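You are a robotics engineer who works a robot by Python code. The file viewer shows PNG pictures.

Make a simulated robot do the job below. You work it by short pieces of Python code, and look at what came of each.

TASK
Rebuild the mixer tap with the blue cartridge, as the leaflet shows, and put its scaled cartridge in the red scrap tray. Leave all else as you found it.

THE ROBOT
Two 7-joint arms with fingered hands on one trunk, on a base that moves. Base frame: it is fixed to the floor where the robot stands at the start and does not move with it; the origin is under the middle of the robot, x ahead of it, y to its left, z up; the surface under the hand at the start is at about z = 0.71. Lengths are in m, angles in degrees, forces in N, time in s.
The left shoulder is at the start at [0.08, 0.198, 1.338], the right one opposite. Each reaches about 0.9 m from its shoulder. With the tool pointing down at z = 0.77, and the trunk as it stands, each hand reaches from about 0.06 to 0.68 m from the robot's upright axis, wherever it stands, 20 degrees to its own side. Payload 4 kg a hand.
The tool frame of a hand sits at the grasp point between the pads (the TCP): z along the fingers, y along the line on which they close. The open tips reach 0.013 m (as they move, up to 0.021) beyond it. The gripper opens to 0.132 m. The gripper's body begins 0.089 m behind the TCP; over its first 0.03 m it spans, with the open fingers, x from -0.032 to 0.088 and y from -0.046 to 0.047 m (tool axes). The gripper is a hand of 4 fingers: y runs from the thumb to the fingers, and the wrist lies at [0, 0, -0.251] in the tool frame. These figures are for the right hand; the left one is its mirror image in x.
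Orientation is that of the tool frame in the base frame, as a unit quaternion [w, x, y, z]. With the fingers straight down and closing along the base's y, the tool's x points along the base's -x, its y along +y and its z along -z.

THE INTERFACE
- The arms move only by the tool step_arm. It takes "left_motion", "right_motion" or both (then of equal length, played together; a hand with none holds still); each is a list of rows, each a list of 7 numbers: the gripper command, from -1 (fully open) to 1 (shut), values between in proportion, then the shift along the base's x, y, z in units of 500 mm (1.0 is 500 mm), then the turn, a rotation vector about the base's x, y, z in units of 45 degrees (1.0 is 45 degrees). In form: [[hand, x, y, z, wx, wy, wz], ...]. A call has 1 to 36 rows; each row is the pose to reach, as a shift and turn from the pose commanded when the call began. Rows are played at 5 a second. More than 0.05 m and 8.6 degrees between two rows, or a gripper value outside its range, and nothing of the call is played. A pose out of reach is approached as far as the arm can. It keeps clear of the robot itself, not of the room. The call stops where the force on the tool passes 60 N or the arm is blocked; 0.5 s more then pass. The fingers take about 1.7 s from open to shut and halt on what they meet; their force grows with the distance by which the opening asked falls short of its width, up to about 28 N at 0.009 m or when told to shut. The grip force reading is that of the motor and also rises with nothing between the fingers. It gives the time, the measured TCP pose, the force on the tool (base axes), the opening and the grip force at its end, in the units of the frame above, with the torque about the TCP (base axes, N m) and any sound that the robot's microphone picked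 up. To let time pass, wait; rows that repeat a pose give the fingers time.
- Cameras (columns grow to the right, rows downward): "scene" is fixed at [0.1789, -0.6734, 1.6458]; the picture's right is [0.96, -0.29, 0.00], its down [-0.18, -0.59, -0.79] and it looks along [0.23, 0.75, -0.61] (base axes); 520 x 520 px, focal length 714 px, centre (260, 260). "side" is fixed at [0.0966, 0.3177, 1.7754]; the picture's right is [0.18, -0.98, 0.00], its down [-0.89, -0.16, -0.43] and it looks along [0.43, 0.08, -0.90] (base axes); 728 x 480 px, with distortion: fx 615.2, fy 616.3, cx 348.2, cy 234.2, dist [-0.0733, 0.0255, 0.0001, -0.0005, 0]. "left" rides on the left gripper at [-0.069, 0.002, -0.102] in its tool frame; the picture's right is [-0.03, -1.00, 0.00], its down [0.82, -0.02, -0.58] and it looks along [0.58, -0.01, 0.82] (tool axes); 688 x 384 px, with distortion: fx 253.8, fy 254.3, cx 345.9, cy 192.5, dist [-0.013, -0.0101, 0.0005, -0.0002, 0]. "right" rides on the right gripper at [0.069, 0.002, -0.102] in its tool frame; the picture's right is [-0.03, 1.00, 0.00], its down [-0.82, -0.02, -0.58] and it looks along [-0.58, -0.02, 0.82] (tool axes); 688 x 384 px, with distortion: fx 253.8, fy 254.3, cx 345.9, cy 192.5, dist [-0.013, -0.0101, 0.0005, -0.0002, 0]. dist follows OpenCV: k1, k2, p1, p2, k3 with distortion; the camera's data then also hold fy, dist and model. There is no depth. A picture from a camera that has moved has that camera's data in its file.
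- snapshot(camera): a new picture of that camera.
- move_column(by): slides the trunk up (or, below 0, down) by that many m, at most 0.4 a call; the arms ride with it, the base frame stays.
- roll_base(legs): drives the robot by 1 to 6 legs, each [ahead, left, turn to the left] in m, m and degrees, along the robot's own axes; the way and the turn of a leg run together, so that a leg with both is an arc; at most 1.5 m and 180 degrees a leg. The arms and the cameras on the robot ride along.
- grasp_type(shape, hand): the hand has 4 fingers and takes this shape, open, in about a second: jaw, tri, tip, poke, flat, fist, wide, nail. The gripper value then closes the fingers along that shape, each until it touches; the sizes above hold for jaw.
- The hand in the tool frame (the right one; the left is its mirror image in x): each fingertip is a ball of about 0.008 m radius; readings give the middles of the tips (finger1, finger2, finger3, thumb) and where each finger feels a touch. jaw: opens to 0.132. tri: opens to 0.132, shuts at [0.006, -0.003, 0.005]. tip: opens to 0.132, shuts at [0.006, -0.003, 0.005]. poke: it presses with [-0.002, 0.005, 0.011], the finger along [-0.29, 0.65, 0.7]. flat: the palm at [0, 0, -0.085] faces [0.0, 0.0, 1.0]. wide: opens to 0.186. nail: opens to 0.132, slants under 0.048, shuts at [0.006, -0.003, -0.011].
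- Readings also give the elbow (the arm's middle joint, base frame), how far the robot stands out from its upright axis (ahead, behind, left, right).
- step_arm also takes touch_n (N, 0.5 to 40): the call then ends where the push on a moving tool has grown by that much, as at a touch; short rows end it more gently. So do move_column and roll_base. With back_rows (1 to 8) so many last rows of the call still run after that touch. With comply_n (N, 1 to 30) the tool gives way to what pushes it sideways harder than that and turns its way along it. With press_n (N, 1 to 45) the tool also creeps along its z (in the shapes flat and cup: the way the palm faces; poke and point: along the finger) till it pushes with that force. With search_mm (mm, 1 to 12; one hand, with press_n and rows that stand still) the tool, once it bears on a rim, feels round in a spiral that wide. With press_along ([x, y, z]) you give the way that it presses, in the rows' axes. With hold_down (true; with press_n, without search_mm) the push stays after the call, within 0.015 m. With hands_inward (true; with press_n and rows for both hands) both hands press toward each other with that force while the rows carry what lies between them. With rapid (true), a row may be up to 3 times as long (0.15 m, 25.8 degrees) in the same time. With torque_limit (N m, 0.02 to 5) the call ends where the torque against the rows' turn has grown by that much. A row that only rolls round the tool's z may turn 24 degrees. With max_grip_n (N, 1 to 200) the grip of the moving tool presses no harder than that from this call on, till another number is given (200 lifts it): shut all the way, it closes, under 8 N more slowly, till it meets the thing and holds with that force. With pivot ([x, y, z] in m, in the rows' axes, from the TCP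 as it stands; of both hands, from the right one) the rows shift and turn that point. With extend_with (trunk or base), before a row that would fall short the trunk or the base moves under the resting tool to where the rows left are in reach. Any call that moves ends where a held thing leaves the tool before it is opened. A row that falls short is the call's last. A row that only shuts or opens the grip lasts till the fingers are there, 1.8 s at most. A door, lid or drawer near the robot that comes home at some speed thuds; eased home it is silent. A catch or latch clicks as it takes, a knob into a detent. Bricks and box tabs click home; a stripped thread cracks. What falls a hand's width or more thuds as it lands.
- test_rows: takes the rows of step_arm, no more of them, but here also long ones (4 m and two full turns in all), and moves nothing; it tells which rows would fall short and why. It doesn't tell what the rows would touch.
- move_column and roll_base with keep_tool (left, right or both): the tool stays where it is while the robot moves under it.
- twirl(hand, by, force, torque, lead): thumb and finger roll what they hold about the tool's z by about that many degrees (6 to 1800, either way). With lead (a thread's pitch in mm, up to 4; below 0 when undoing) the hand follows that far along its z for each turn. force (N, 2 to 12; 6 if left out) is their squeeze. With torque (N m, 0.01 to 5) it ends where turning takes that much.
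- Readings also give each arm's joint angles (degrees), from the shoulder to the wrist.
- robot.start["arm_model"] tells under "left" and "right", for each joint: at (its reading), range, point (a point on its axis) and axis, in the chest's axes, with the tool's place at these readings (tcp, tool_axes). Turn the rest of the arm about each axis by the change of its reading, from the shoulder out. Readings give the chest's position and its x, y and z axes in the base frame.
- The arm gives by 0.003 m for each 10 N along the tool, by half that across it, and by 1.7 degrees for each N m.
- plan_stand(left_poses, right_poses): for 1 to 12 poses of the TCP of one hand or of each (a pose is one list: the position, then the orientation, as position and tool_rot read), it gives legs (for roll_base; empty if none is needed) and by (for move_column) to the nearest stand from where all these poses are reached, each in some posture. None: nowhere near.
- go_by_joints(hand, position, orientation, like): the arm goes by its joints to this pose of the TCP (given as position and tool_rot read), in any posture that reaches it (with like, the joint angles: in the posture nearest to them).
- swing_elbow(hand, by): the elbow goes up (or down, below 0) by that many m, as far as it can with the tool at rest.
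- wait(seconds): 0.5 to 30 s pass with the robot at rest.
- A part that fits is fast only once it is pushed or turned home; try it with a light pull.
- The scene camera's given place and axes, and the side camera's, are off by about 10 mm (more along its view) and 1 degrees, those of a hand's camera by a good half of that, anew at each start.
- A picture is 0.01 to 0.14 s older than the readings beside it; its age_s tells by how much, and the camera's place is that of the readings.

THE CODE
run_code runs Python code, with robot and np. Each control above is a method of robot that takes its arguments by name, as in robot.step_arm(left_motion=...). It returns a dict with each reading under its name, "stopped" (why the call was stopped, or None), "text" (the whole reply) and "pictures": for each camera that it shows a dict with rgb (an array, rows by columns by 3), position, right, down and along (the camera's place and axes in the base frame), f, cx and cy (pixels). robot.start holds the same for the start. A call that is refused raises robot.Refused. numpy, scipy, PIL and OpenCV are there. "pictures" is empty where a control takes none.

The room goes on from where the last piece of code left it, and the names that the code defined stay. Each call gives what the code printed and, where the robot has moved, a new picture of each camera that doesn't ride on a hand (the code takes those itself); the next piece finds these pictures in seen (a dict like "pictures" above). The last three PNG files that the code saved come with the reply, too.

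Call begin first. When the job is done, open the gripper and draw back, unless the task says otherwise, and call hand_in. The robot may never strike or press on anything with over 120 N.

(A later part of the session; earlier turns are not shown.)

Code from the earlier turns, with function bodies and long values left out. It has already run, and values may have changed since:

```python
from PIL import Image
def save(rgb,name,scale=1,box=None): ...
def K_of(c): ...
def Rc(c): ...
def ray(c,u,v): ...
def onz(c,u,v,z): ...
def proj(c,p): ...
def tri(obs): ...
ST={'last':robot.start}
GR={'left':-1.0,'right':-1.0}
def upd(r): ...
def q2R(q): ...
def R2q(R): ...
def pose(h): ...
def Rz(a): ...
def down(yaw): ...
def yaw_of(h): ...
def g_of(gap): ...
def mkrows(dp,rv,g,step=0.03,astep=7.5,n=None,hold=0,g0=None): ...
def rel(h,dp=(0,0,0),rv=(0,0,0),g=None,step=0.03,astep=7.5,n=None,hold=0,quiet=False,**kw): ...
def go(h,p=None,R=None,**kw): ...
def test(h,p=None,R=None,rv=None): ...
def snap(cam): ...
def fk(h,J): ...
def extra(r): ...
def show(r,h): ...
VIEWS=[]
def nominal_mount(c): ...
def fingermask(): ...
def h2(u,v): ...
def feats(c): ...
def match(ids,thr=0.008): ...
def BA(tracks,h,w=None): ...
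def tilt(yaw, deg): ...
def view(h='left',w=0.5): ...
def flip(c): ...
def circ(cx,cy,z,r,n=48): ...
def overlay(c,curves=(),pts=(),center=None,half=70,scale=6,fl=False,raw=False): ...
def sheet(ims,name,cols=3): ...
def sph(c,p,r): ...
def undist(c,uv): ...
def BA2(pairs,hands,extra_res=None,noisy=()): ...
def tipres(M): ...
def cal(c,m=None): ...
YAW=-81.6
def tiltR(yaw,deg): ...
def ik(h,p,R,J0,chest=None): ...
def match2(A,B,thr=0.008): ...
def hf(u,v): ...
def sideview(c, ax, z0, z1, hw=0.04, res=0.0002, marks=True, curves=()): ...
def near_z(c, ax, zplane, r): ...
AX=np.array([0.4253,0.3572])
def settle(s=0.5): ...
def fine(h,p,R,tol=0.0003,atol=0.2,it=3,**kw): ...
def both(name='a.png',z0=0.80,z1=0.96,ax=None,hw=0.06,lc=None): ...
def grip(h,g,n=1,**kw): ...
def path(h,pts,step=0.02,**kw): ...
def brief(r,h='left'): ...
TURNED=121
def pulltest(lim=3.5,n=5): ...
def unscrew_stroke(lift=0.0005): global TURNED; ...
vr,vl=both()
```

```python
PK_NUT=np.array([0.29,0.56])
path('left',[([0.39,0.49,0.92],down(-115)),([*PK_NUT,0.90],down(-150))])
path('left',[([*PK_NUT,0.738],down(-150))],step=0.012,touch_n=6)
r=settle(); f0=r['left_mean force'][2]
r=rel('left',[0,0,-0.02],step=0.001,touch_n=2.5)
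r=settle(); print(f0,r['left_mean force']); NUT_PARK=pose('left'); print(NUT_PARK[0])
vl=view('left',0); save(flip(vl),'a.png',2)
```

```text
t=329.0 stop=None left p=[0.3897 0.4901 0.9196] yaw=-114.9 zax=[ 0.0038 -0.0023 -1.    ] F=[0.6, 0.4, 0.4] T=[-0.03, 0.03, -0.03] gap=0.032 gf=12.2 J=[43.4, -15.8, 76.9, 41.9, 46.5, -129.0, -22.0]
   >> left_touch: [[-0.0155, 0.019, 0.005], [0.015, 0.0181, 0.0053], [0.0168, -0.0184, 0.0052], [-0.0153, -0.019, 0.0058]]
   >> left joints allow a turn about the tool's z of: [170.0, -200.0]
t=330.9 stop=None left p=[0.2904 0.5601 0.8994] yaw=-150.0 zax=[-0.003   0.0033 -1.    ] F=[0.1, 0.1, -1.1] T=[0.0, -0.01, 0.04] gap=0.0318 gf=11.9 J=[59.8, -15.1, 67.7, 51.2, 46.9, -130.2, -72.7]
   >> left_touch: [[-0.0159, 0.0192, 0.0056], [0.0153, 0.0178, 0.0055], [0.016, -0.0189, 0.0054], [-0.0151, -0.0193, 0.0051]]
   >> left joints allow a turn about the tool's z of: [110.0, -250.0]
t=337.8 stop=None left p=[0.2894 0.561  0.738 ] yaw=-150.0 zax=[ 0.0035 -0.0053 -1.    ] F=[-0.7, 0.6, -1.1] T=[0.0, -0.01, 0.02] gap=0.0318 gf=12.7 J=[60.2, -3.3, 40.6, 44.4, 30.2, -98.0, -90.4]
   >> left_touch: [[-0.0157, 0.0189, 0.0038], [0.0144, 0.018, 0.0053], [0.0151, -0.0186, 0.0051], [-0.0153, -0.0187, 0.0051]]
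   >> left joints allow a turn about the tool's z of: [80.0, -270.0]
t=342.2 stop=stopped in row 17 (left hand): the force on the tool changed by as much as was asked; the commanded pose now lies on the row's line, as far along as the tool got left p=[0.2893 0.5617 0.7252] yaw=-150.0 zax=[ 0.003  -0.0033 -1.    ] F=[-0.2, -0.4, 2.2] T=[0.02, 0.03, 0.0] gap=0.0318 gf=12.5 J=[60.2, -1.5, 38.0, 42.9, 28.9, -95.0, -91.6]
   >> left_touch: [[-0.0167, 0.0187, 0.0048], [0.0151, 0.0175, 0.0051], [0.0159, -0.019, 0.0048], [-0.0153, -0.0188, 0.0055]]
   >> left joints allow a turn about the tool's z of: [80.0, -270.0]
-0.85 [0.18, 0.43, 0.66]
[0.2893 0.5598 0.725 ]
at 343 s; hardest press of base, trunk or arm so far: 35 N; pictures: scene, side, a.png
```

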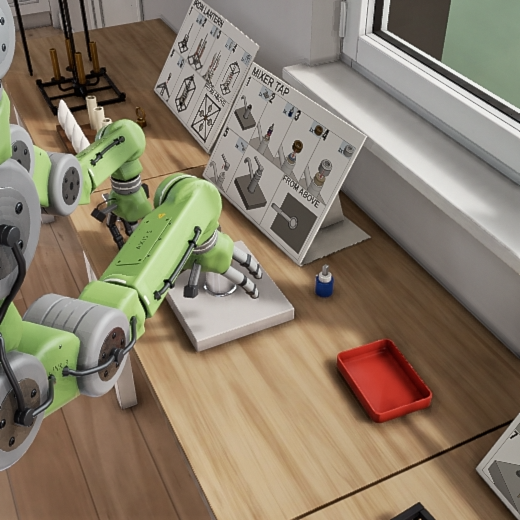

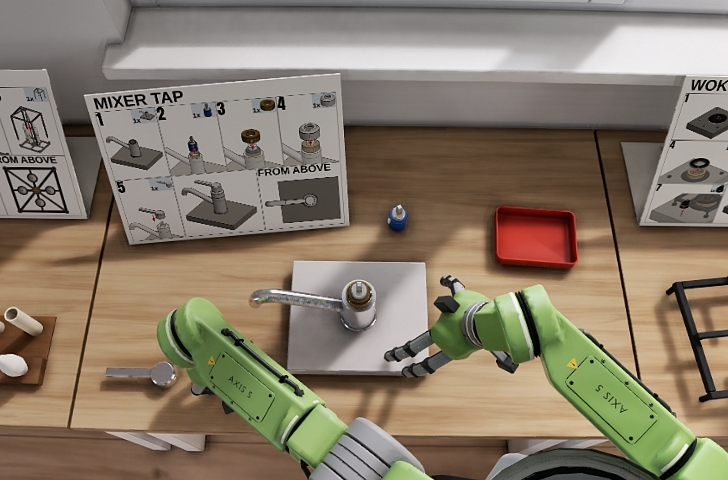

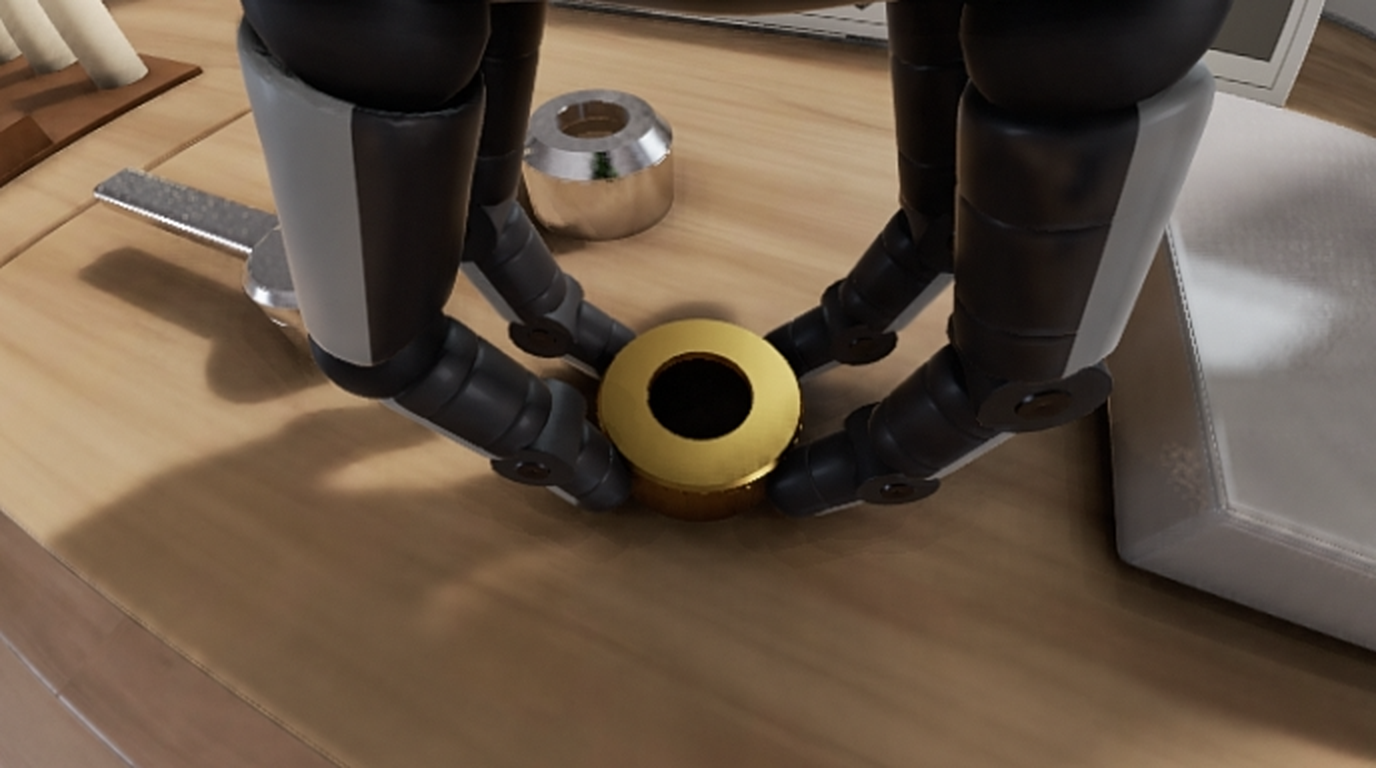

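```python
r=grip('left',g_of(0.045),2); r=grip('left',g_of(0.06),2)
NUT_PARK_V=view('left')
path('left',[([*PK_NUT,0.88],down(-150)),([0.34,0.55,0.92],down(-130))])
ims=[]
for shp in ('tri','tip'):
    r=upd(robot.grasp_type(shape=shp,hand='left')); print(shp,r['left_fingertips'],r['left_finger_gap'])
    for gp in (0.05,0.035,0.024,0.012):
        GR['left']=g_of(gp); r=upd(robot.step_arm(left_motion=[[GR['left'],0,0,0,0,0,0]]*2)); r=settle()
        print(shp,gp,r['left_finger_gap'],r['left_fingertips'])
        if gp==0.024: ims.append(Image.fromarray(flip(view('left',0)).astype(np.uint8)))
sheet(ims,'a.png')
```

```text
t=344.1 stop=None left p=[0.2895 0.5596 0.7249] yaw=-150.0 zax=[ 0.003  -0.0033 -1.    ] F=[0.0, 0.0, 0.2] T=[0.06, 0.01, 0.01] gap=0.0459 gf=0.0 J=[60.1, -1.8, 38.2, 43.1, 28.9, -95.1, -91.6]
   >> left joints allow a turn about the tool's z of: [80.0, -270.0]
   tips [[-0.018, 0.0307, 0.005], [0.018, 0.03, 0.0054], [0.0183, -0.0312, 0.0053], [-0.0183, -0.0315, 0.0047]]
t=345.1 stop=None left p=[0.2895 0.5597 0.7249] yaw=-150.0 zax=[ 0.003  -0.0033 -1.    ] F=[-0.4, 0.3, -0.8] T=[-0.01, 0.01, -0.01] gap=0.0592 gf=0.1 J=[60.1, -1.8, 38.2, 43.1, 28.9, -95.1, -91.6]
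   >> left joints allow a turn about the tool's z of: [80.0, -270.0]
   tips [[-0.0174, 0.0377, 0.0057], [0.0175, 0.0379, 0.0053], [0.0178, -0.0382, 0.0045], [-0.0193, -0.0384, 0.0047]]
t=347.7 stop=None left p=[0.2897 0.5601 0.881 ] yaw=-150.1 zax=[-0.003   0.0033 -1.    ] F=[1.2, -0.3, -0.4] T=[0.03, 0.02, -0.02] gap=0.0594 gf=0.0 J=[59.9, -14.6, 65.2, 50.6, 44.2, -126.0, -75.5]
   >> left joints allow a turn about the tool's z of: [100.0, -260.0]
t=348.9 stop=None left p=[0.3406 0.5496 0.9187] yaw=-130.0 zax=[-0.0008  0.0018 -1.    ] F=[0.3, 0.4, 0.6] T=[0.0, 0.01, -0.01] gap=0.0594 gf=0.0 J=[53.6, -11.5, 72.8, 42.1, 46.7, -129.4, -46.9]
   >> left joints allow a turn about the tool's z of: [150.0, -230.0]
tri [[-0.018, 0.0736, 0.0049], [0.0182, 0.0729, 0.0049], [0.0178, -0.0732, 0.0057], [-0.0197, -0.0729, 0.0065]] 0.1288
tri 0.05 0.0493 [[-0.0179, 0.0324, 0.0062], [0.0182, 0.0326, 0.0044], [0.0179, -0.0334, 0.0062], [-0.0187, -0.0325, 0.0047]]
tri 0.035 0.0352 [[-0.018, 0.0258, 0.0052], [0.0183, 0.0254, 0.0053], [0.0181, -0.0251, 0.0045], [-0.0191, -0.0247, 0.0053]]
tri 0.024 0.0241 [[-0.0179, 0.0199, 0.0051], [0.0184, 0.0199, 0.005], [0.0173, -0.02, 0.0049], [-0.0186, -0.0193, 0.0051]]
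tri 0.012 0.0123 [[-0.0182, 0.0142, 0.0045], [0.0182, 0.0132, 0.0051], [0.0176, -0.0134, 0.0045], [-0.0189, -0.0138, 0.0052]]
tip [[-0.0174, 0.0717, 0.0065], [0.0179, 0.0717, 0.0055], [0.0183, -0.0716, 0.0058], [-0.0187, -0.0729, 0.0053]] 0.1242
tip 0.05 0.0488 [[-0.0178, 0.0341, 0.0058], [0.0186, 0.0326, 0.0046], [0.0177, -0.0325, 0.0052], [-0.0189, -0.0333, 0.0063]]
tip 0.035 0.035 [[-0.0183, 0.0249, 0.0044], [0.0175, 0.0248, 0.005], [0.018, -0.0251, 0.0056], [-0.0194, -0.0252, 0.0044]]
tip 0.024 0.025 [[-0.0174, 0.02, 0.0047], [0.0178, 0.0193, 0.0049], [0.018, -0.0194, 0.0056], [-0.0186, -0.0197, 0.0043]]
tip 0.012 0.0114 [[-0.0181, 0.014, 0.0045], [0.0187, 0.0137, 0.0045], [0.0179, -0.014, 0.0052], [-0.0189, -0.0142, 0.0051]]
at 366 s; hardest press of base, trunk or arm so far: 35 N; pictures: scene, side, a.png
```

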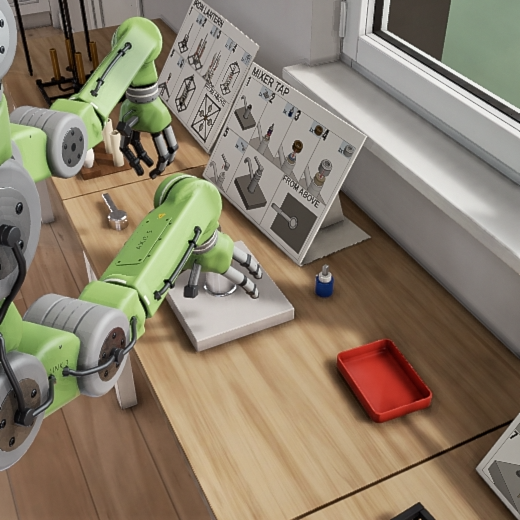

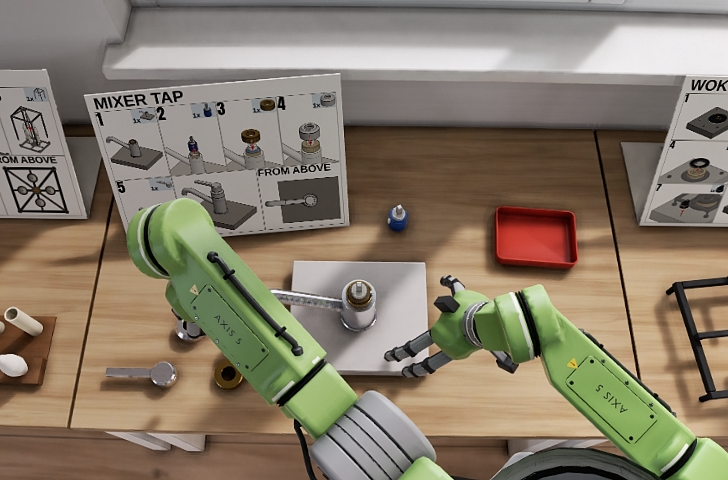

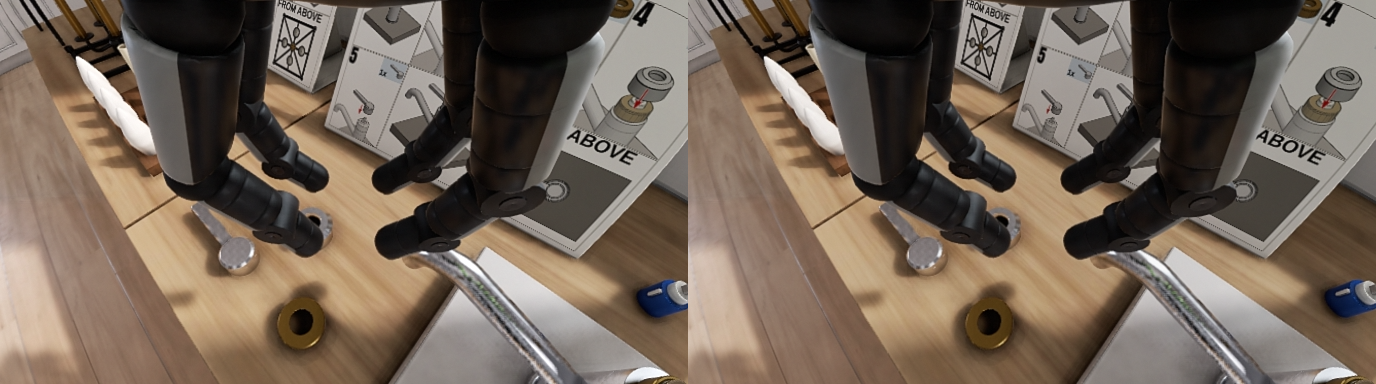

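```python
r=upd(robot.grasp_type(shape='jaw',hand='left')); GR['left']=g_of(0.05)
path('left',[([0.39,0.49,0.92],down(-105)),([*AX,0.92],down(YAW))])
OLD_V=view('left'); save(flip(OLD_V),'b.png',5,(250,170,450,384))
tx=down(YAW).apply([1,0,0]); print(tx)
P_ST=np.r_[AX,0.8845]+0.018*tx
r=go('left',P_ST+[0,0,0.015],down(YAW),step=0.01,g=g_of(0.03),hold=2)
r=go('left',P_ST,down(YAW),step=0.004,touch_n=4,hold=1)
vr,vl=both()
```

```text
t=368.4 stop=None left p=[0.3908 0.4907 0.9198] yaw=-105.3 zax=[-0.0028  0.0004 -1.    ] F=[1.3, -0.2, 0.0] T=[0.02, 0.03, 0.0] gap=0.0624 gf=1.1 J=[43.3, -16.5, 80.1, 37.9, 44.8, -126.7, -13.6]
   >> left joints allow a turn about the tool's z of: [180.0, -190.0]
t=370.3 stop=None left p=[0.425  0.3571 0.9192] yaw=-81.6 zax=[ 0.0067  0.0048 -1.    ] F=[-0.5, 0.0, 0.0] T=[0.01, 0.03, -0.01] gap=0.0505 gf=0.1 J=[24.7, -34.1, 93.7, 40.0, 42.5, -122.9, 26.3]
   >> left joints allow a turn about the tool's z of: [230.0, -140.0]
[-0.1461  0.9893  0.    ]
t=372.0 stop=None left p=[0.4222 0.3739 0.9009] yaw=-81.2 zax=[ 0.0043 -0.0011 -1.    ] F=[0.8, 0.8, 1.1] T=[-0.02, -0.01, -0.02] gap=0.0265 gf=0.1 J=[27.3, -30.8, 89.5, 38.8, 41.1, -120.1, 22.5]
   >> left joints allow a turn about the tool's z of: [220.0, -150.0]
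t=373.4 stop=None left p=[0.4239 0.3769 0.8837] yaw=-81.6 zax=[-0.0041 -0.0017 -1.    ] F=[0.2, 0.2, 0.0] T=[0.01, 0.0, -0.05] gap=0.0305 gf=0.0 J=[27.3, -28.9, 86.5, 38.0, 39.6, -117.9, 20.8]
   >> left joints allow a turn about the tool's z of: [210.0, -150.0]
at 374 s; hardest press of base, trunk or arm so far: 35 N; pictures: scene, side, b.png, a.png
```

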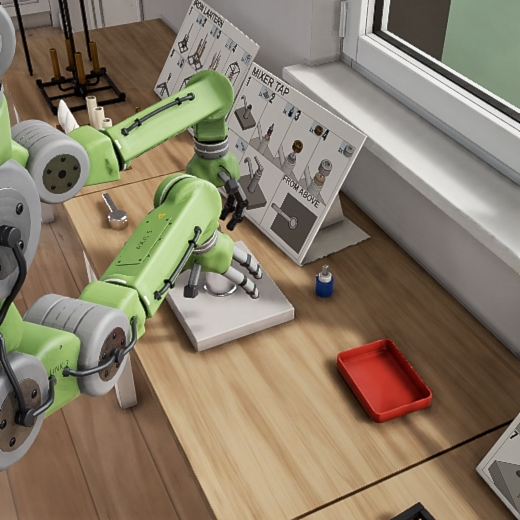

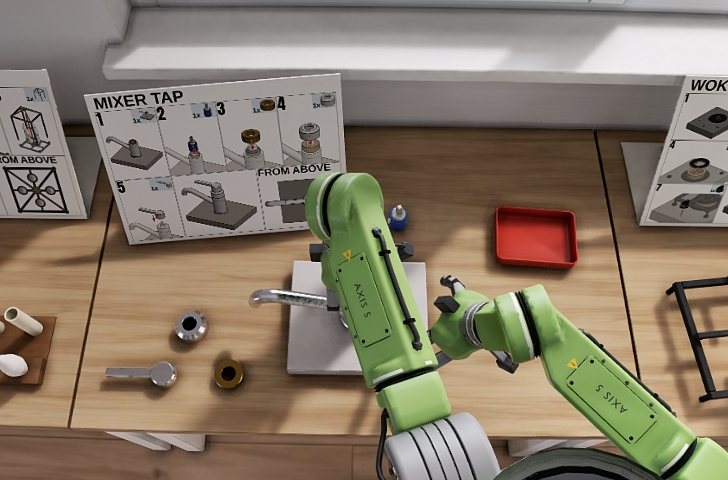

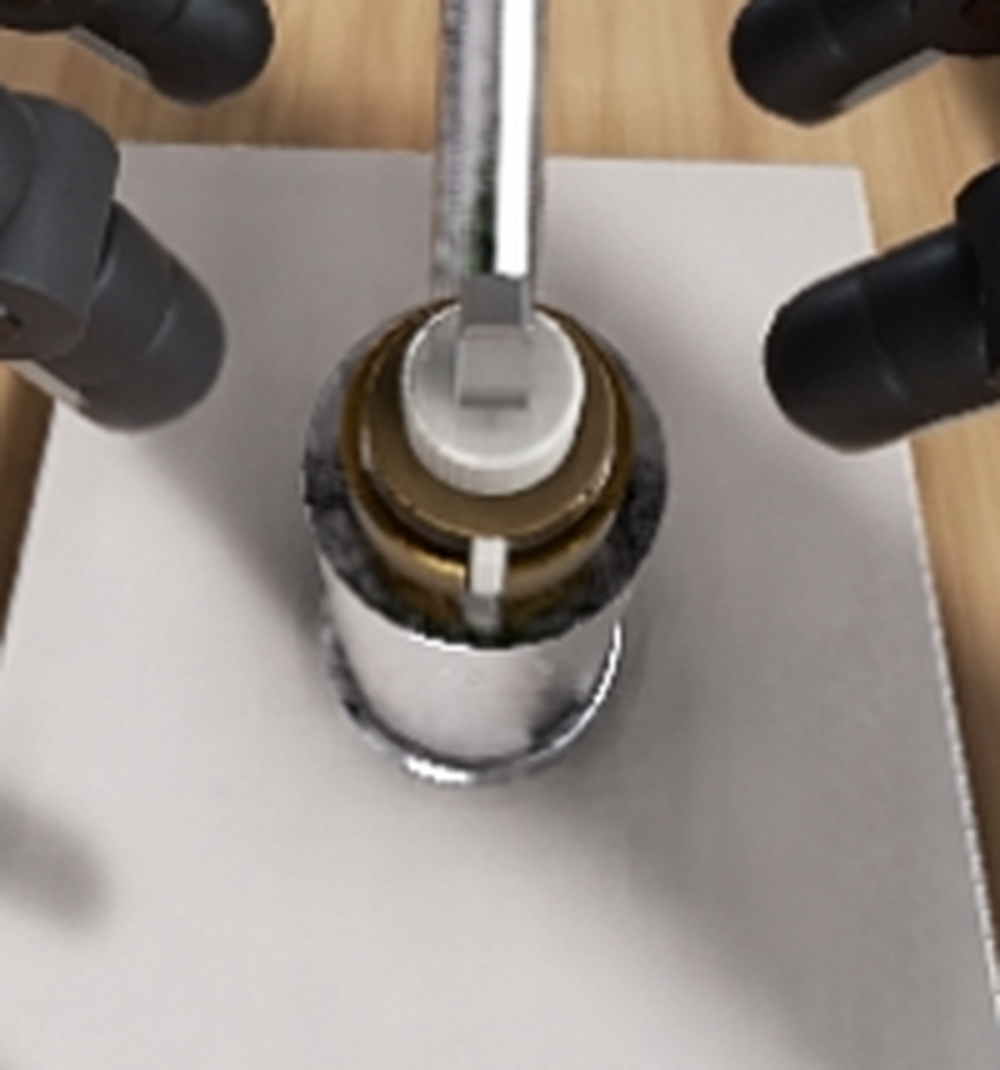

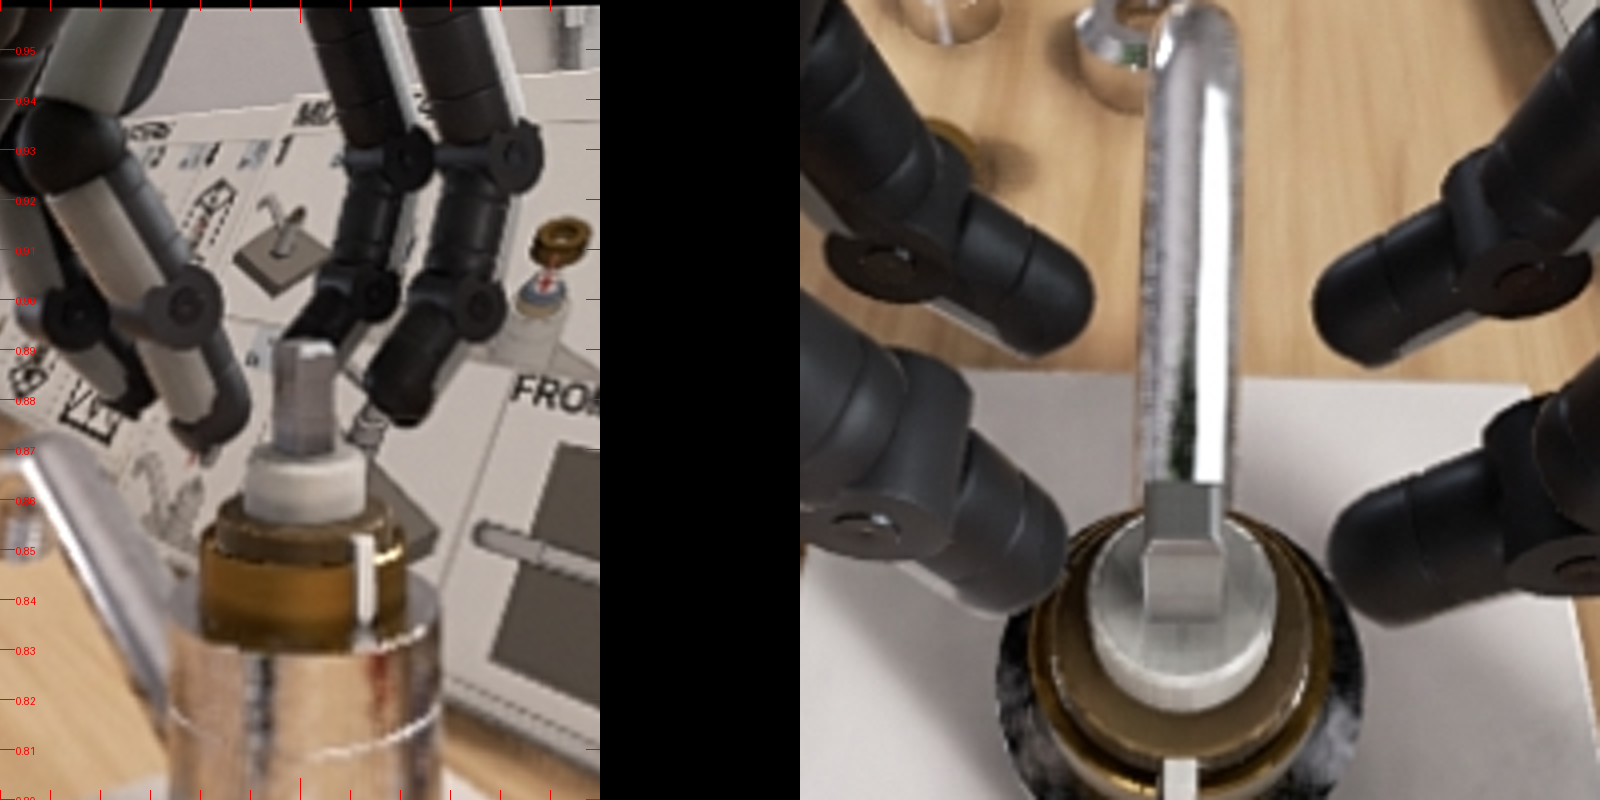

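```python
r=rel('left',[-0.0012,-0.0018,0],hold=1)
r=grip('left',g_of(0.016))
r=grip('left',1.0,4,max_grip_n=14)
r=settle(); brief(r); print(r.get('left_touch'))
a=both()
for k in range(5):
    r=rel('left',[0,0,0.0015],n=2,hold=3,touch_n=12,quiet=True); brief(r)
    if r['stopped'] or r['left_contact_force'][2]<-11: break
print(r.get('left_touch'))
vr,vl=both('b.png')
```

```text
t=374.5 stop=None left p=[0.4215 0.3743 0.885 ] yaw=-81.6 zax=[-0.0041 -0.0017 -1.    ] F=[-0.3, 0.3, 0.8] T=[0.0, 0.03, 0.02] gap=0.0305 gf=0.1 J=[27.1, -29.6, 86.8, 38.4, 39.6, -117.8, 20.9]
   >> left joints allow a turn about the tool's z of: [210.0, -150.0]
t=375.8 stop=None left p=[0.4217 0.3745 0.8851] yaw=-81.6 zax=[-0.0041 -0.0017 -1.    ] F=[1.1, 0.1, 0.3] T=[-0.03, -0.01, -0.03] gap=0.0161 gf=0.0 J=[27.2, -29.6, 86.8, 38.3, 39.6, -117.8, 20.9]
   >> left joints allow a turn about the tool's z of: [210.0, -150.0]
   tips [[-0.018, 0.0131, 0.0054], [0.018, 0.0127, 0.0054], [0.0178, -0.0129, 0.0043], [-0.0185, -0.0159, 0.0052]]
t=377.1 stop=None left p=[0.4216 0.3745 0.885 ] yaw=-81.6 zax=[-0.0041 -0.0017 -1.    ] F=[0.8, 0.3, -0.7] T=[0.03, -0.01, 0.01] gap=0.0023 gf=13.6 J=[27.2, -29.6, 86.8, 38.3, 39.6, -117.8, 20.9]
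   >> left_touch: [[-0.018, 0.005, 0.0045], -, -, [-0.0181, -0.0037, 0.0055]]
   >> left joints allow a turn about the tool's z of: [210.0, -150.0]
   tips [[-0.0183, 0.0102, 0.0055], [0.0174, 0.0052, 0.004], [0.0181, -0.0054, 0.0042], [-0.0184, -0.0089, 0.0049]]
yaw=-81.6 p=[0.4217 0.3745 0.885 ] F=[0.27, 0.21, -0.27] T=[0.0, -0.02, -0.01] gap=0.0023 gf=14.1 J2=-29.6 J7=20.9 
[[-0.0177, 0.005, 0.0053], None, None, [-0.0182, -0.0047, 0.0045]]
yaw=-81.6 p=[0.4224 0.3737 0.8858] F=[0.16, 0.15, -0.46] T=[0.04, 0.02, -0.01] gap=0.0023 gf=13.9 J2=-29.9 J7=21.1 
yaw=-81.6 p=[0.4224 0.3733 0.8877] F=[-0.07, -0.12, -0.43] T=[0.0, 0.0, 0.02] gap=0.0023 gf=14.3 J2=-29.9 J7=21.1 
yaw=-81.6 p=[0.4218 0.3743 0.8883] F=[-0.08, -0.21, -0.68] T=[0.01, 0.02, -0.03] gap=0.0023 gf=13.9 J2=-30.0 J7=21.2 
yaw=-81.6 p=[0.4221 0.3745 0.8895] F=[0.07, 0.01, -0.43] T=[0.02, 0.01, 0.0] gap=0.0023 gf=13.9 J2=-30.1 J7=21.3 
yaw=-81.6 p=[0.4228 0.3738 0.8915] F=[0.15, 0.29, -0.31] T=[0.01, 0.0, 0.03] gap=0.0023 gf=13.5 J2=-30.0 J7=21.5 
[[-0.0185, 0.0049, 0.0048], None, None, [-0.0182, -0.0036, 0.005]]
at 385 s; hardest press of base, trunk or arm so far: 35 N; pictures: scene, side, a.png, b.png
```

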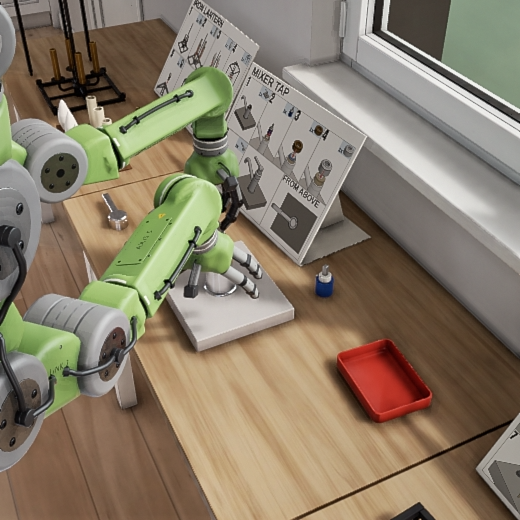

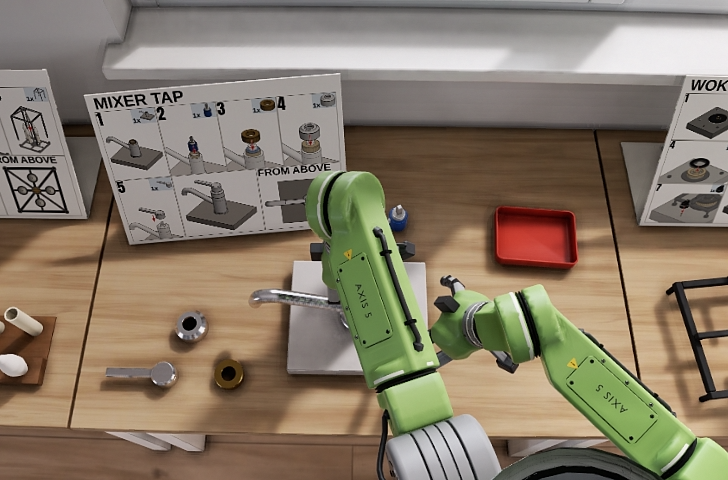

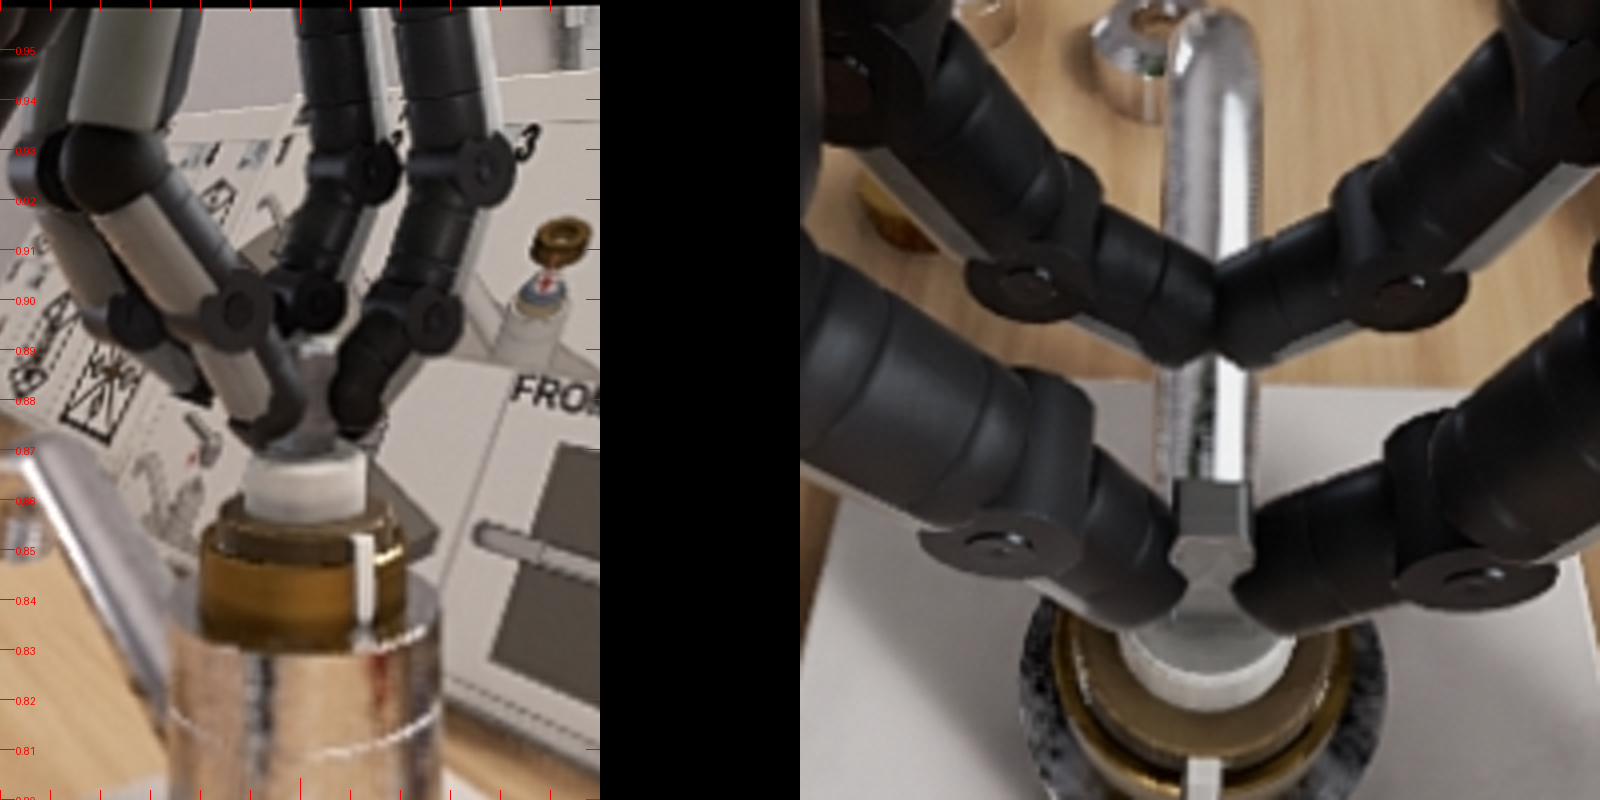

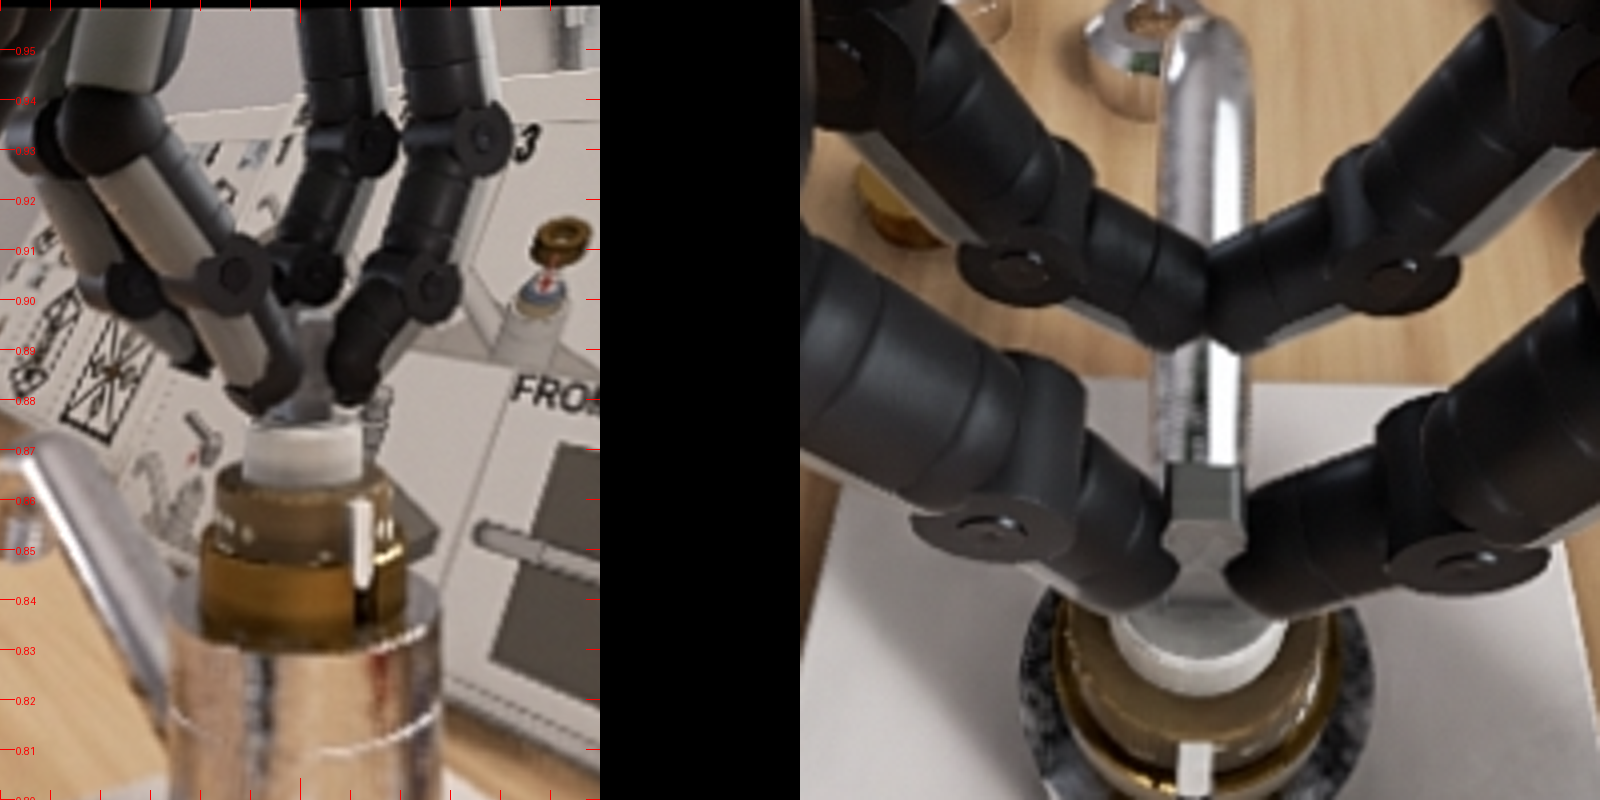

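```python
r=rel('left',[0,0,0.04],step=0.003,touch_n=5)
vr,vl=both(); print(ST['last']['left_mean force']); OLD_UP=(pose('left'),vr,vl)
```

```text
t=387.8 stop=None left p=[0.4223 0.3758 0.9316] yaw=-81.6 zax=[-0.0041 -0.0017 -1.    ] F=[-0.4, 0.2, -1.1] T=[0.0, 0.02, -0.02] gap=0.0023 gf=14.3 J=[27.3, -31.8, 95.0, 37.3, 44.1, -125.6, 25.4]
   >> left_touch: [[-0.0182, 0.0051, 0.005], -, -, [-0.018, -0.0034, 0.0051]]
   >> left joints allow a turn about the tool's z of: [220.0, -140.0]
[0.29, -0.16, -0.69]
at 388 s; hardest press of base, trunk or arm so far: 35 N; pictures: scene, side, a.png
```

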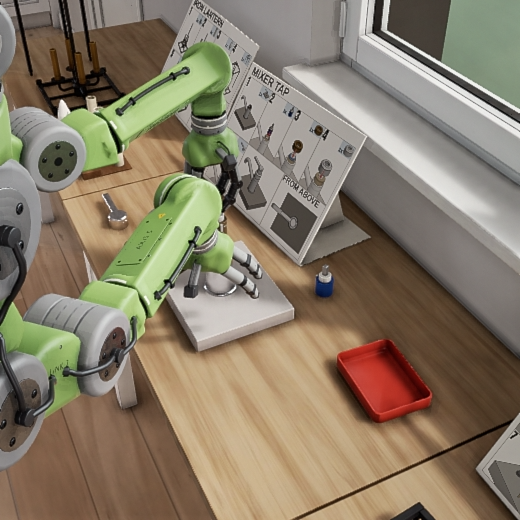

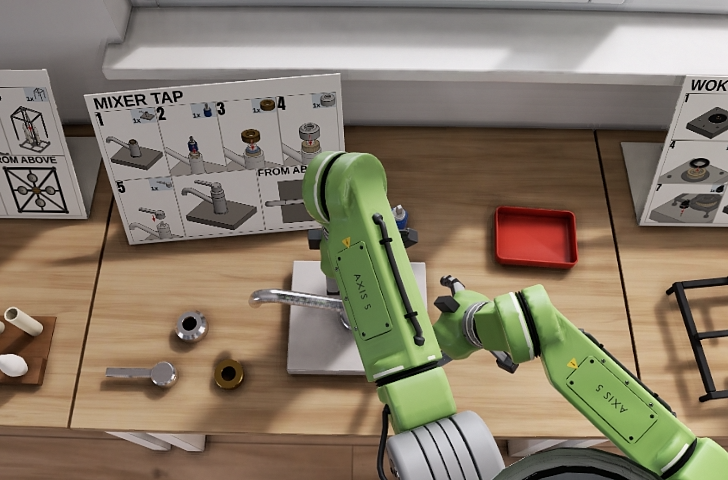

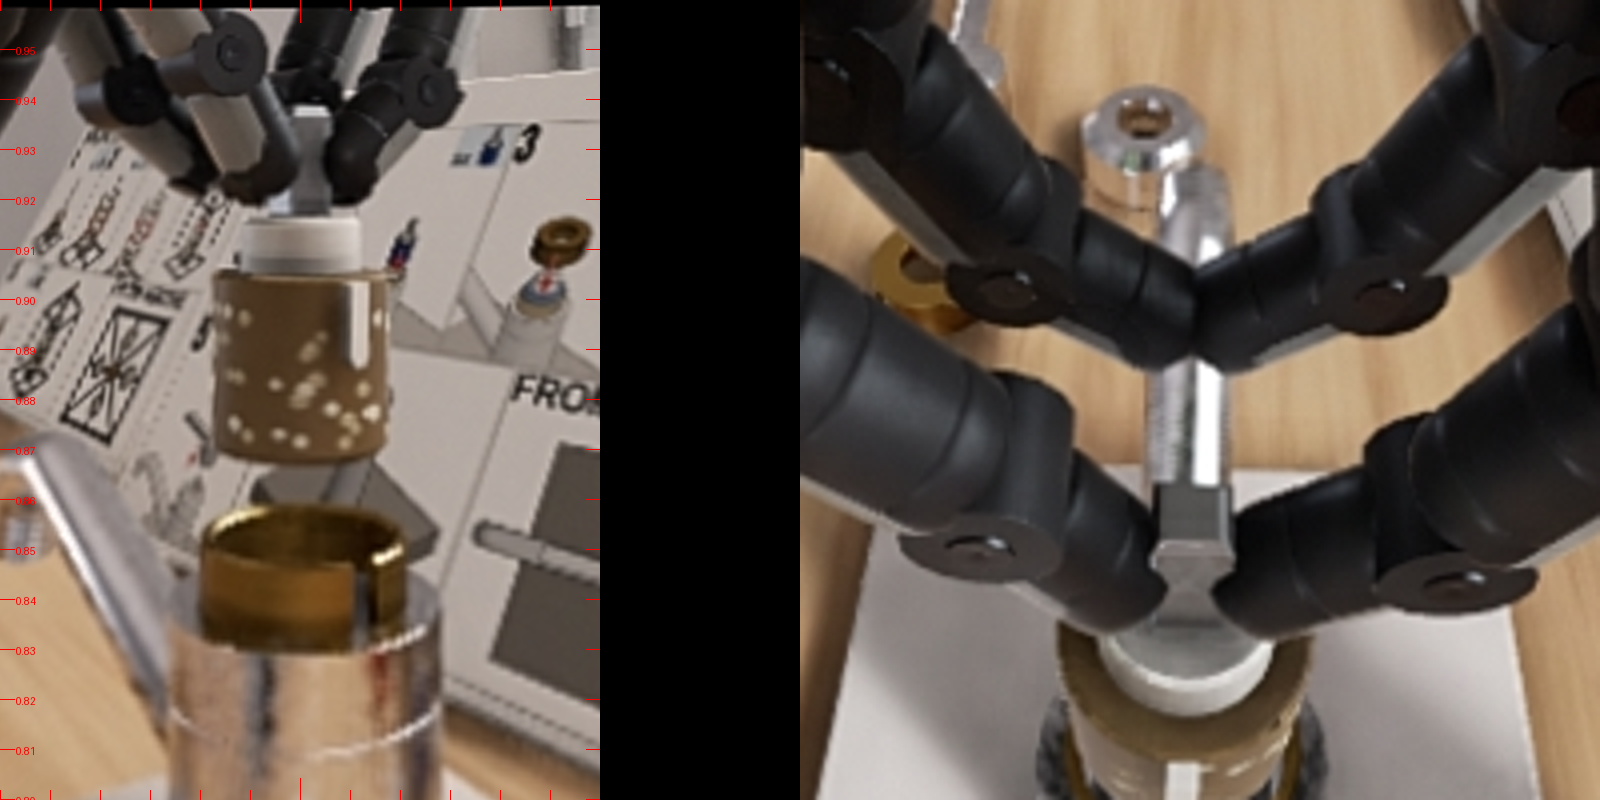

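```python
c=cal(VIEWS[12])
for uv in [(752,284),(908,326),(878,420),(711,358)]: print(onz(c,*hf(*uv),0.735))
print('stem top',tri([(cal(VIEWS[3]),*h2(347,64)),(cal(VIEWS[6]),*hf(1131,697)),(cal(VIEWS[9]),*hf(953,596)),(cal(VIEWS[10]),*hf(985,617)),(cal(VIEWS[14]),*hf(817,288))]))
R_AWAY=(np.array([0.46,-0.12,0.92]),tiltR(30,10))
test('right',[0.40,0.13,0.90],tiltR(55,15))
path('right',[([0.40,0.13,0.90],tiltR(55,15)),R_AWAY])
vr=view('right'); save(flip(vr),'a.png',2)
```

```text
[0.6785 0.1279 0.735 ]
[ 0.6957 -0.0152  0.735 ]
[ 0.5875 -0.0186  0.735 ]
[0.5807 0.1225 0.735 ]
stem top (array([0.6276, 0.314 , 0.7769]), [0.0003, 0.0006, 0.0006, 0.0006, 0.0006])
every row is in reach
right fingertips at the last pose, as now bent (base frame): [[0.33, 0.159, 0.891], [0.35, 0.188, 0.9], [0.471, 0.103, 0.9], [0.451, 0.074, 0.891]]
t=390.3 stop=None right p=[0.3994 0.1302 0.8992] yaw=55.0 zax=[ 0.1508  0.2127 -0.9654] F=[0.5, -0.1, 0.3] T=[-0.01, 0.03, 0.02] gap=0.1319 gf=0.1 J=[-44.3, -24.6, 76.0, 49.4, 150.2, 103.7, 47.0]
   >> left_touch: [[-0.0171, 0.004, 0.0048], -, -, [-0.0181, -0.0051, 0.0055]]
   >> right joints allow a turn about the tool's z of: [130.0, -220.0]
t=393.5 stop=None right p=[ 0.4594 -0.1206  0.9208] yaw=30.1 zax=[ 0.1526  0.0844 -0.9847] F=[-0.3, -0.5, 0.5] T=[0.01, -0.03, -0.03] gap=0.1319 gf=0.0 J=[-9.2, -39.0, 84.4, 59.0, 144.5, 116.5, 30.8]
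   >> left_touch: [[-0.018, 0.0044, 0.005], -, -, [-0.0183, -0.0049, 0.0045]]
   >> right joints allow a turn about the tool's z of: [150.0, -200.0]
at 394 s; hardest press of base, trunk or arm so far: 35 N; pictures: scene, side, a.png
```

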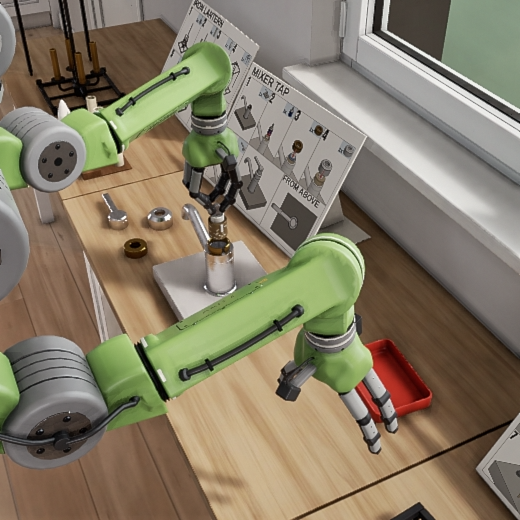

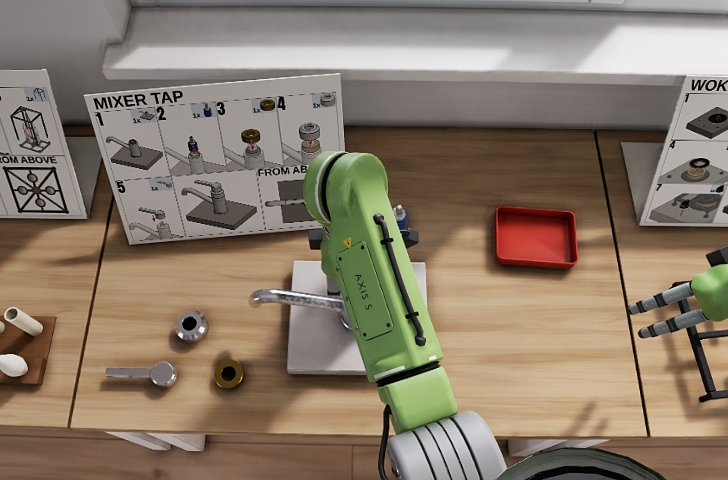

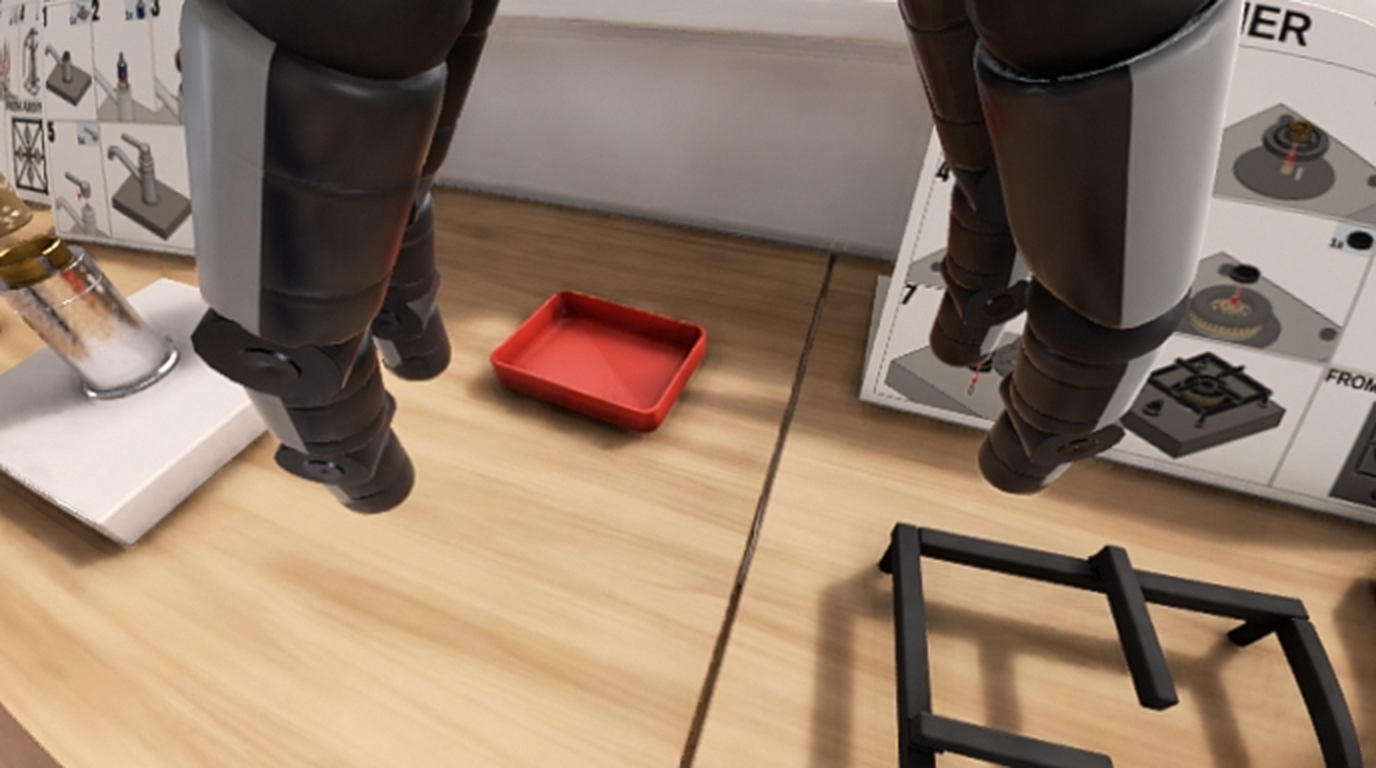

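```python
TR=np.array([0.628,0.075])
path('left',[([0.50,0.31,0.935],down(YAW)),([*TR,0.90],down(YAW))],step=0.015)
r=upd(robot.move_column(by=-0.05)); show(r,'left'); print(r['chest position'])
test('left',[*TR,0.765])
vl=view('left'); vr=view('right',0); save(flip(vl),'a.png',2); save(flip(vr),'b.png',2)
```

```text
t=395.9 stop=None left p=[0.4997 0.3096 0.9351] yaw=-81.6 zax=[-0.0041 -0.0017 -1.    ] F=[-0.4, 0.1, -0.5] T=[0.01, -0.02, -0.01] gap=0.0027 gf=13.8 J=[14.9, -15.5, 88.4, 26.2, 42.8, -123.2, 36.3]
   >> left_touch: [[-0.0179, 0.0042, 0.0046], -, -, [-0.0178, -0.0041, 0.0052]]
   >> left joints allow a turn about the tool's z of: [240.0, -140.0]
t=400.4 stop=None left p=[0.6277 0.0749 0.9002] yaw=-81.6 zax=[ 0.0015 -0.0013 -1.    ] F=[0.3, 0.3, -1.4] T=[-0.02, 0.02, -0.03] gap=0.0025 gf=14.2 J=[-12.6, 30.0, 48.1, 8.6, 32.9, -104.6, 53.9]
   >> left_touch: [[-0.0186, 0.0043, 0.0048], -, -, [-0.0183, -0.0052, 0.0049]]
   >> left joints allow a turn about the tool's z of: [230.0, -120.0]
t=401.6 stop=None left p=[0.6273 0.0746 0.8501] yaw=-81.6 zax=[ 0.0015 -0.0013 -1.    ] F=[-0.9, 0.1, -0.6] T=[-0.03, -0.03, -0.01] gap=0.0025 gf=14.2 J=[-12.6, 30.1, 47.5, 9.1, 32.9, -104.6, 53.9]
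   >> left_touch: [[-0.0183, 0.0041, 0.0051], -, -, [-0.0182, -0.0048, 0.0052]]
[0.0032, -0.0003, 1.3018]
every row is in reach
left fingertips at the last pose, as now bent (base frame): [[0.64, 0.058, 0.759], [0.631, 0.093, 0.76], [0.621, 0.092, 0.76], [0.621, 0.056, 0.759]]
at 402 s; hardest press of base, trunk or arm so far: 35 N; pictures: scene, side, a.png, b.png
```

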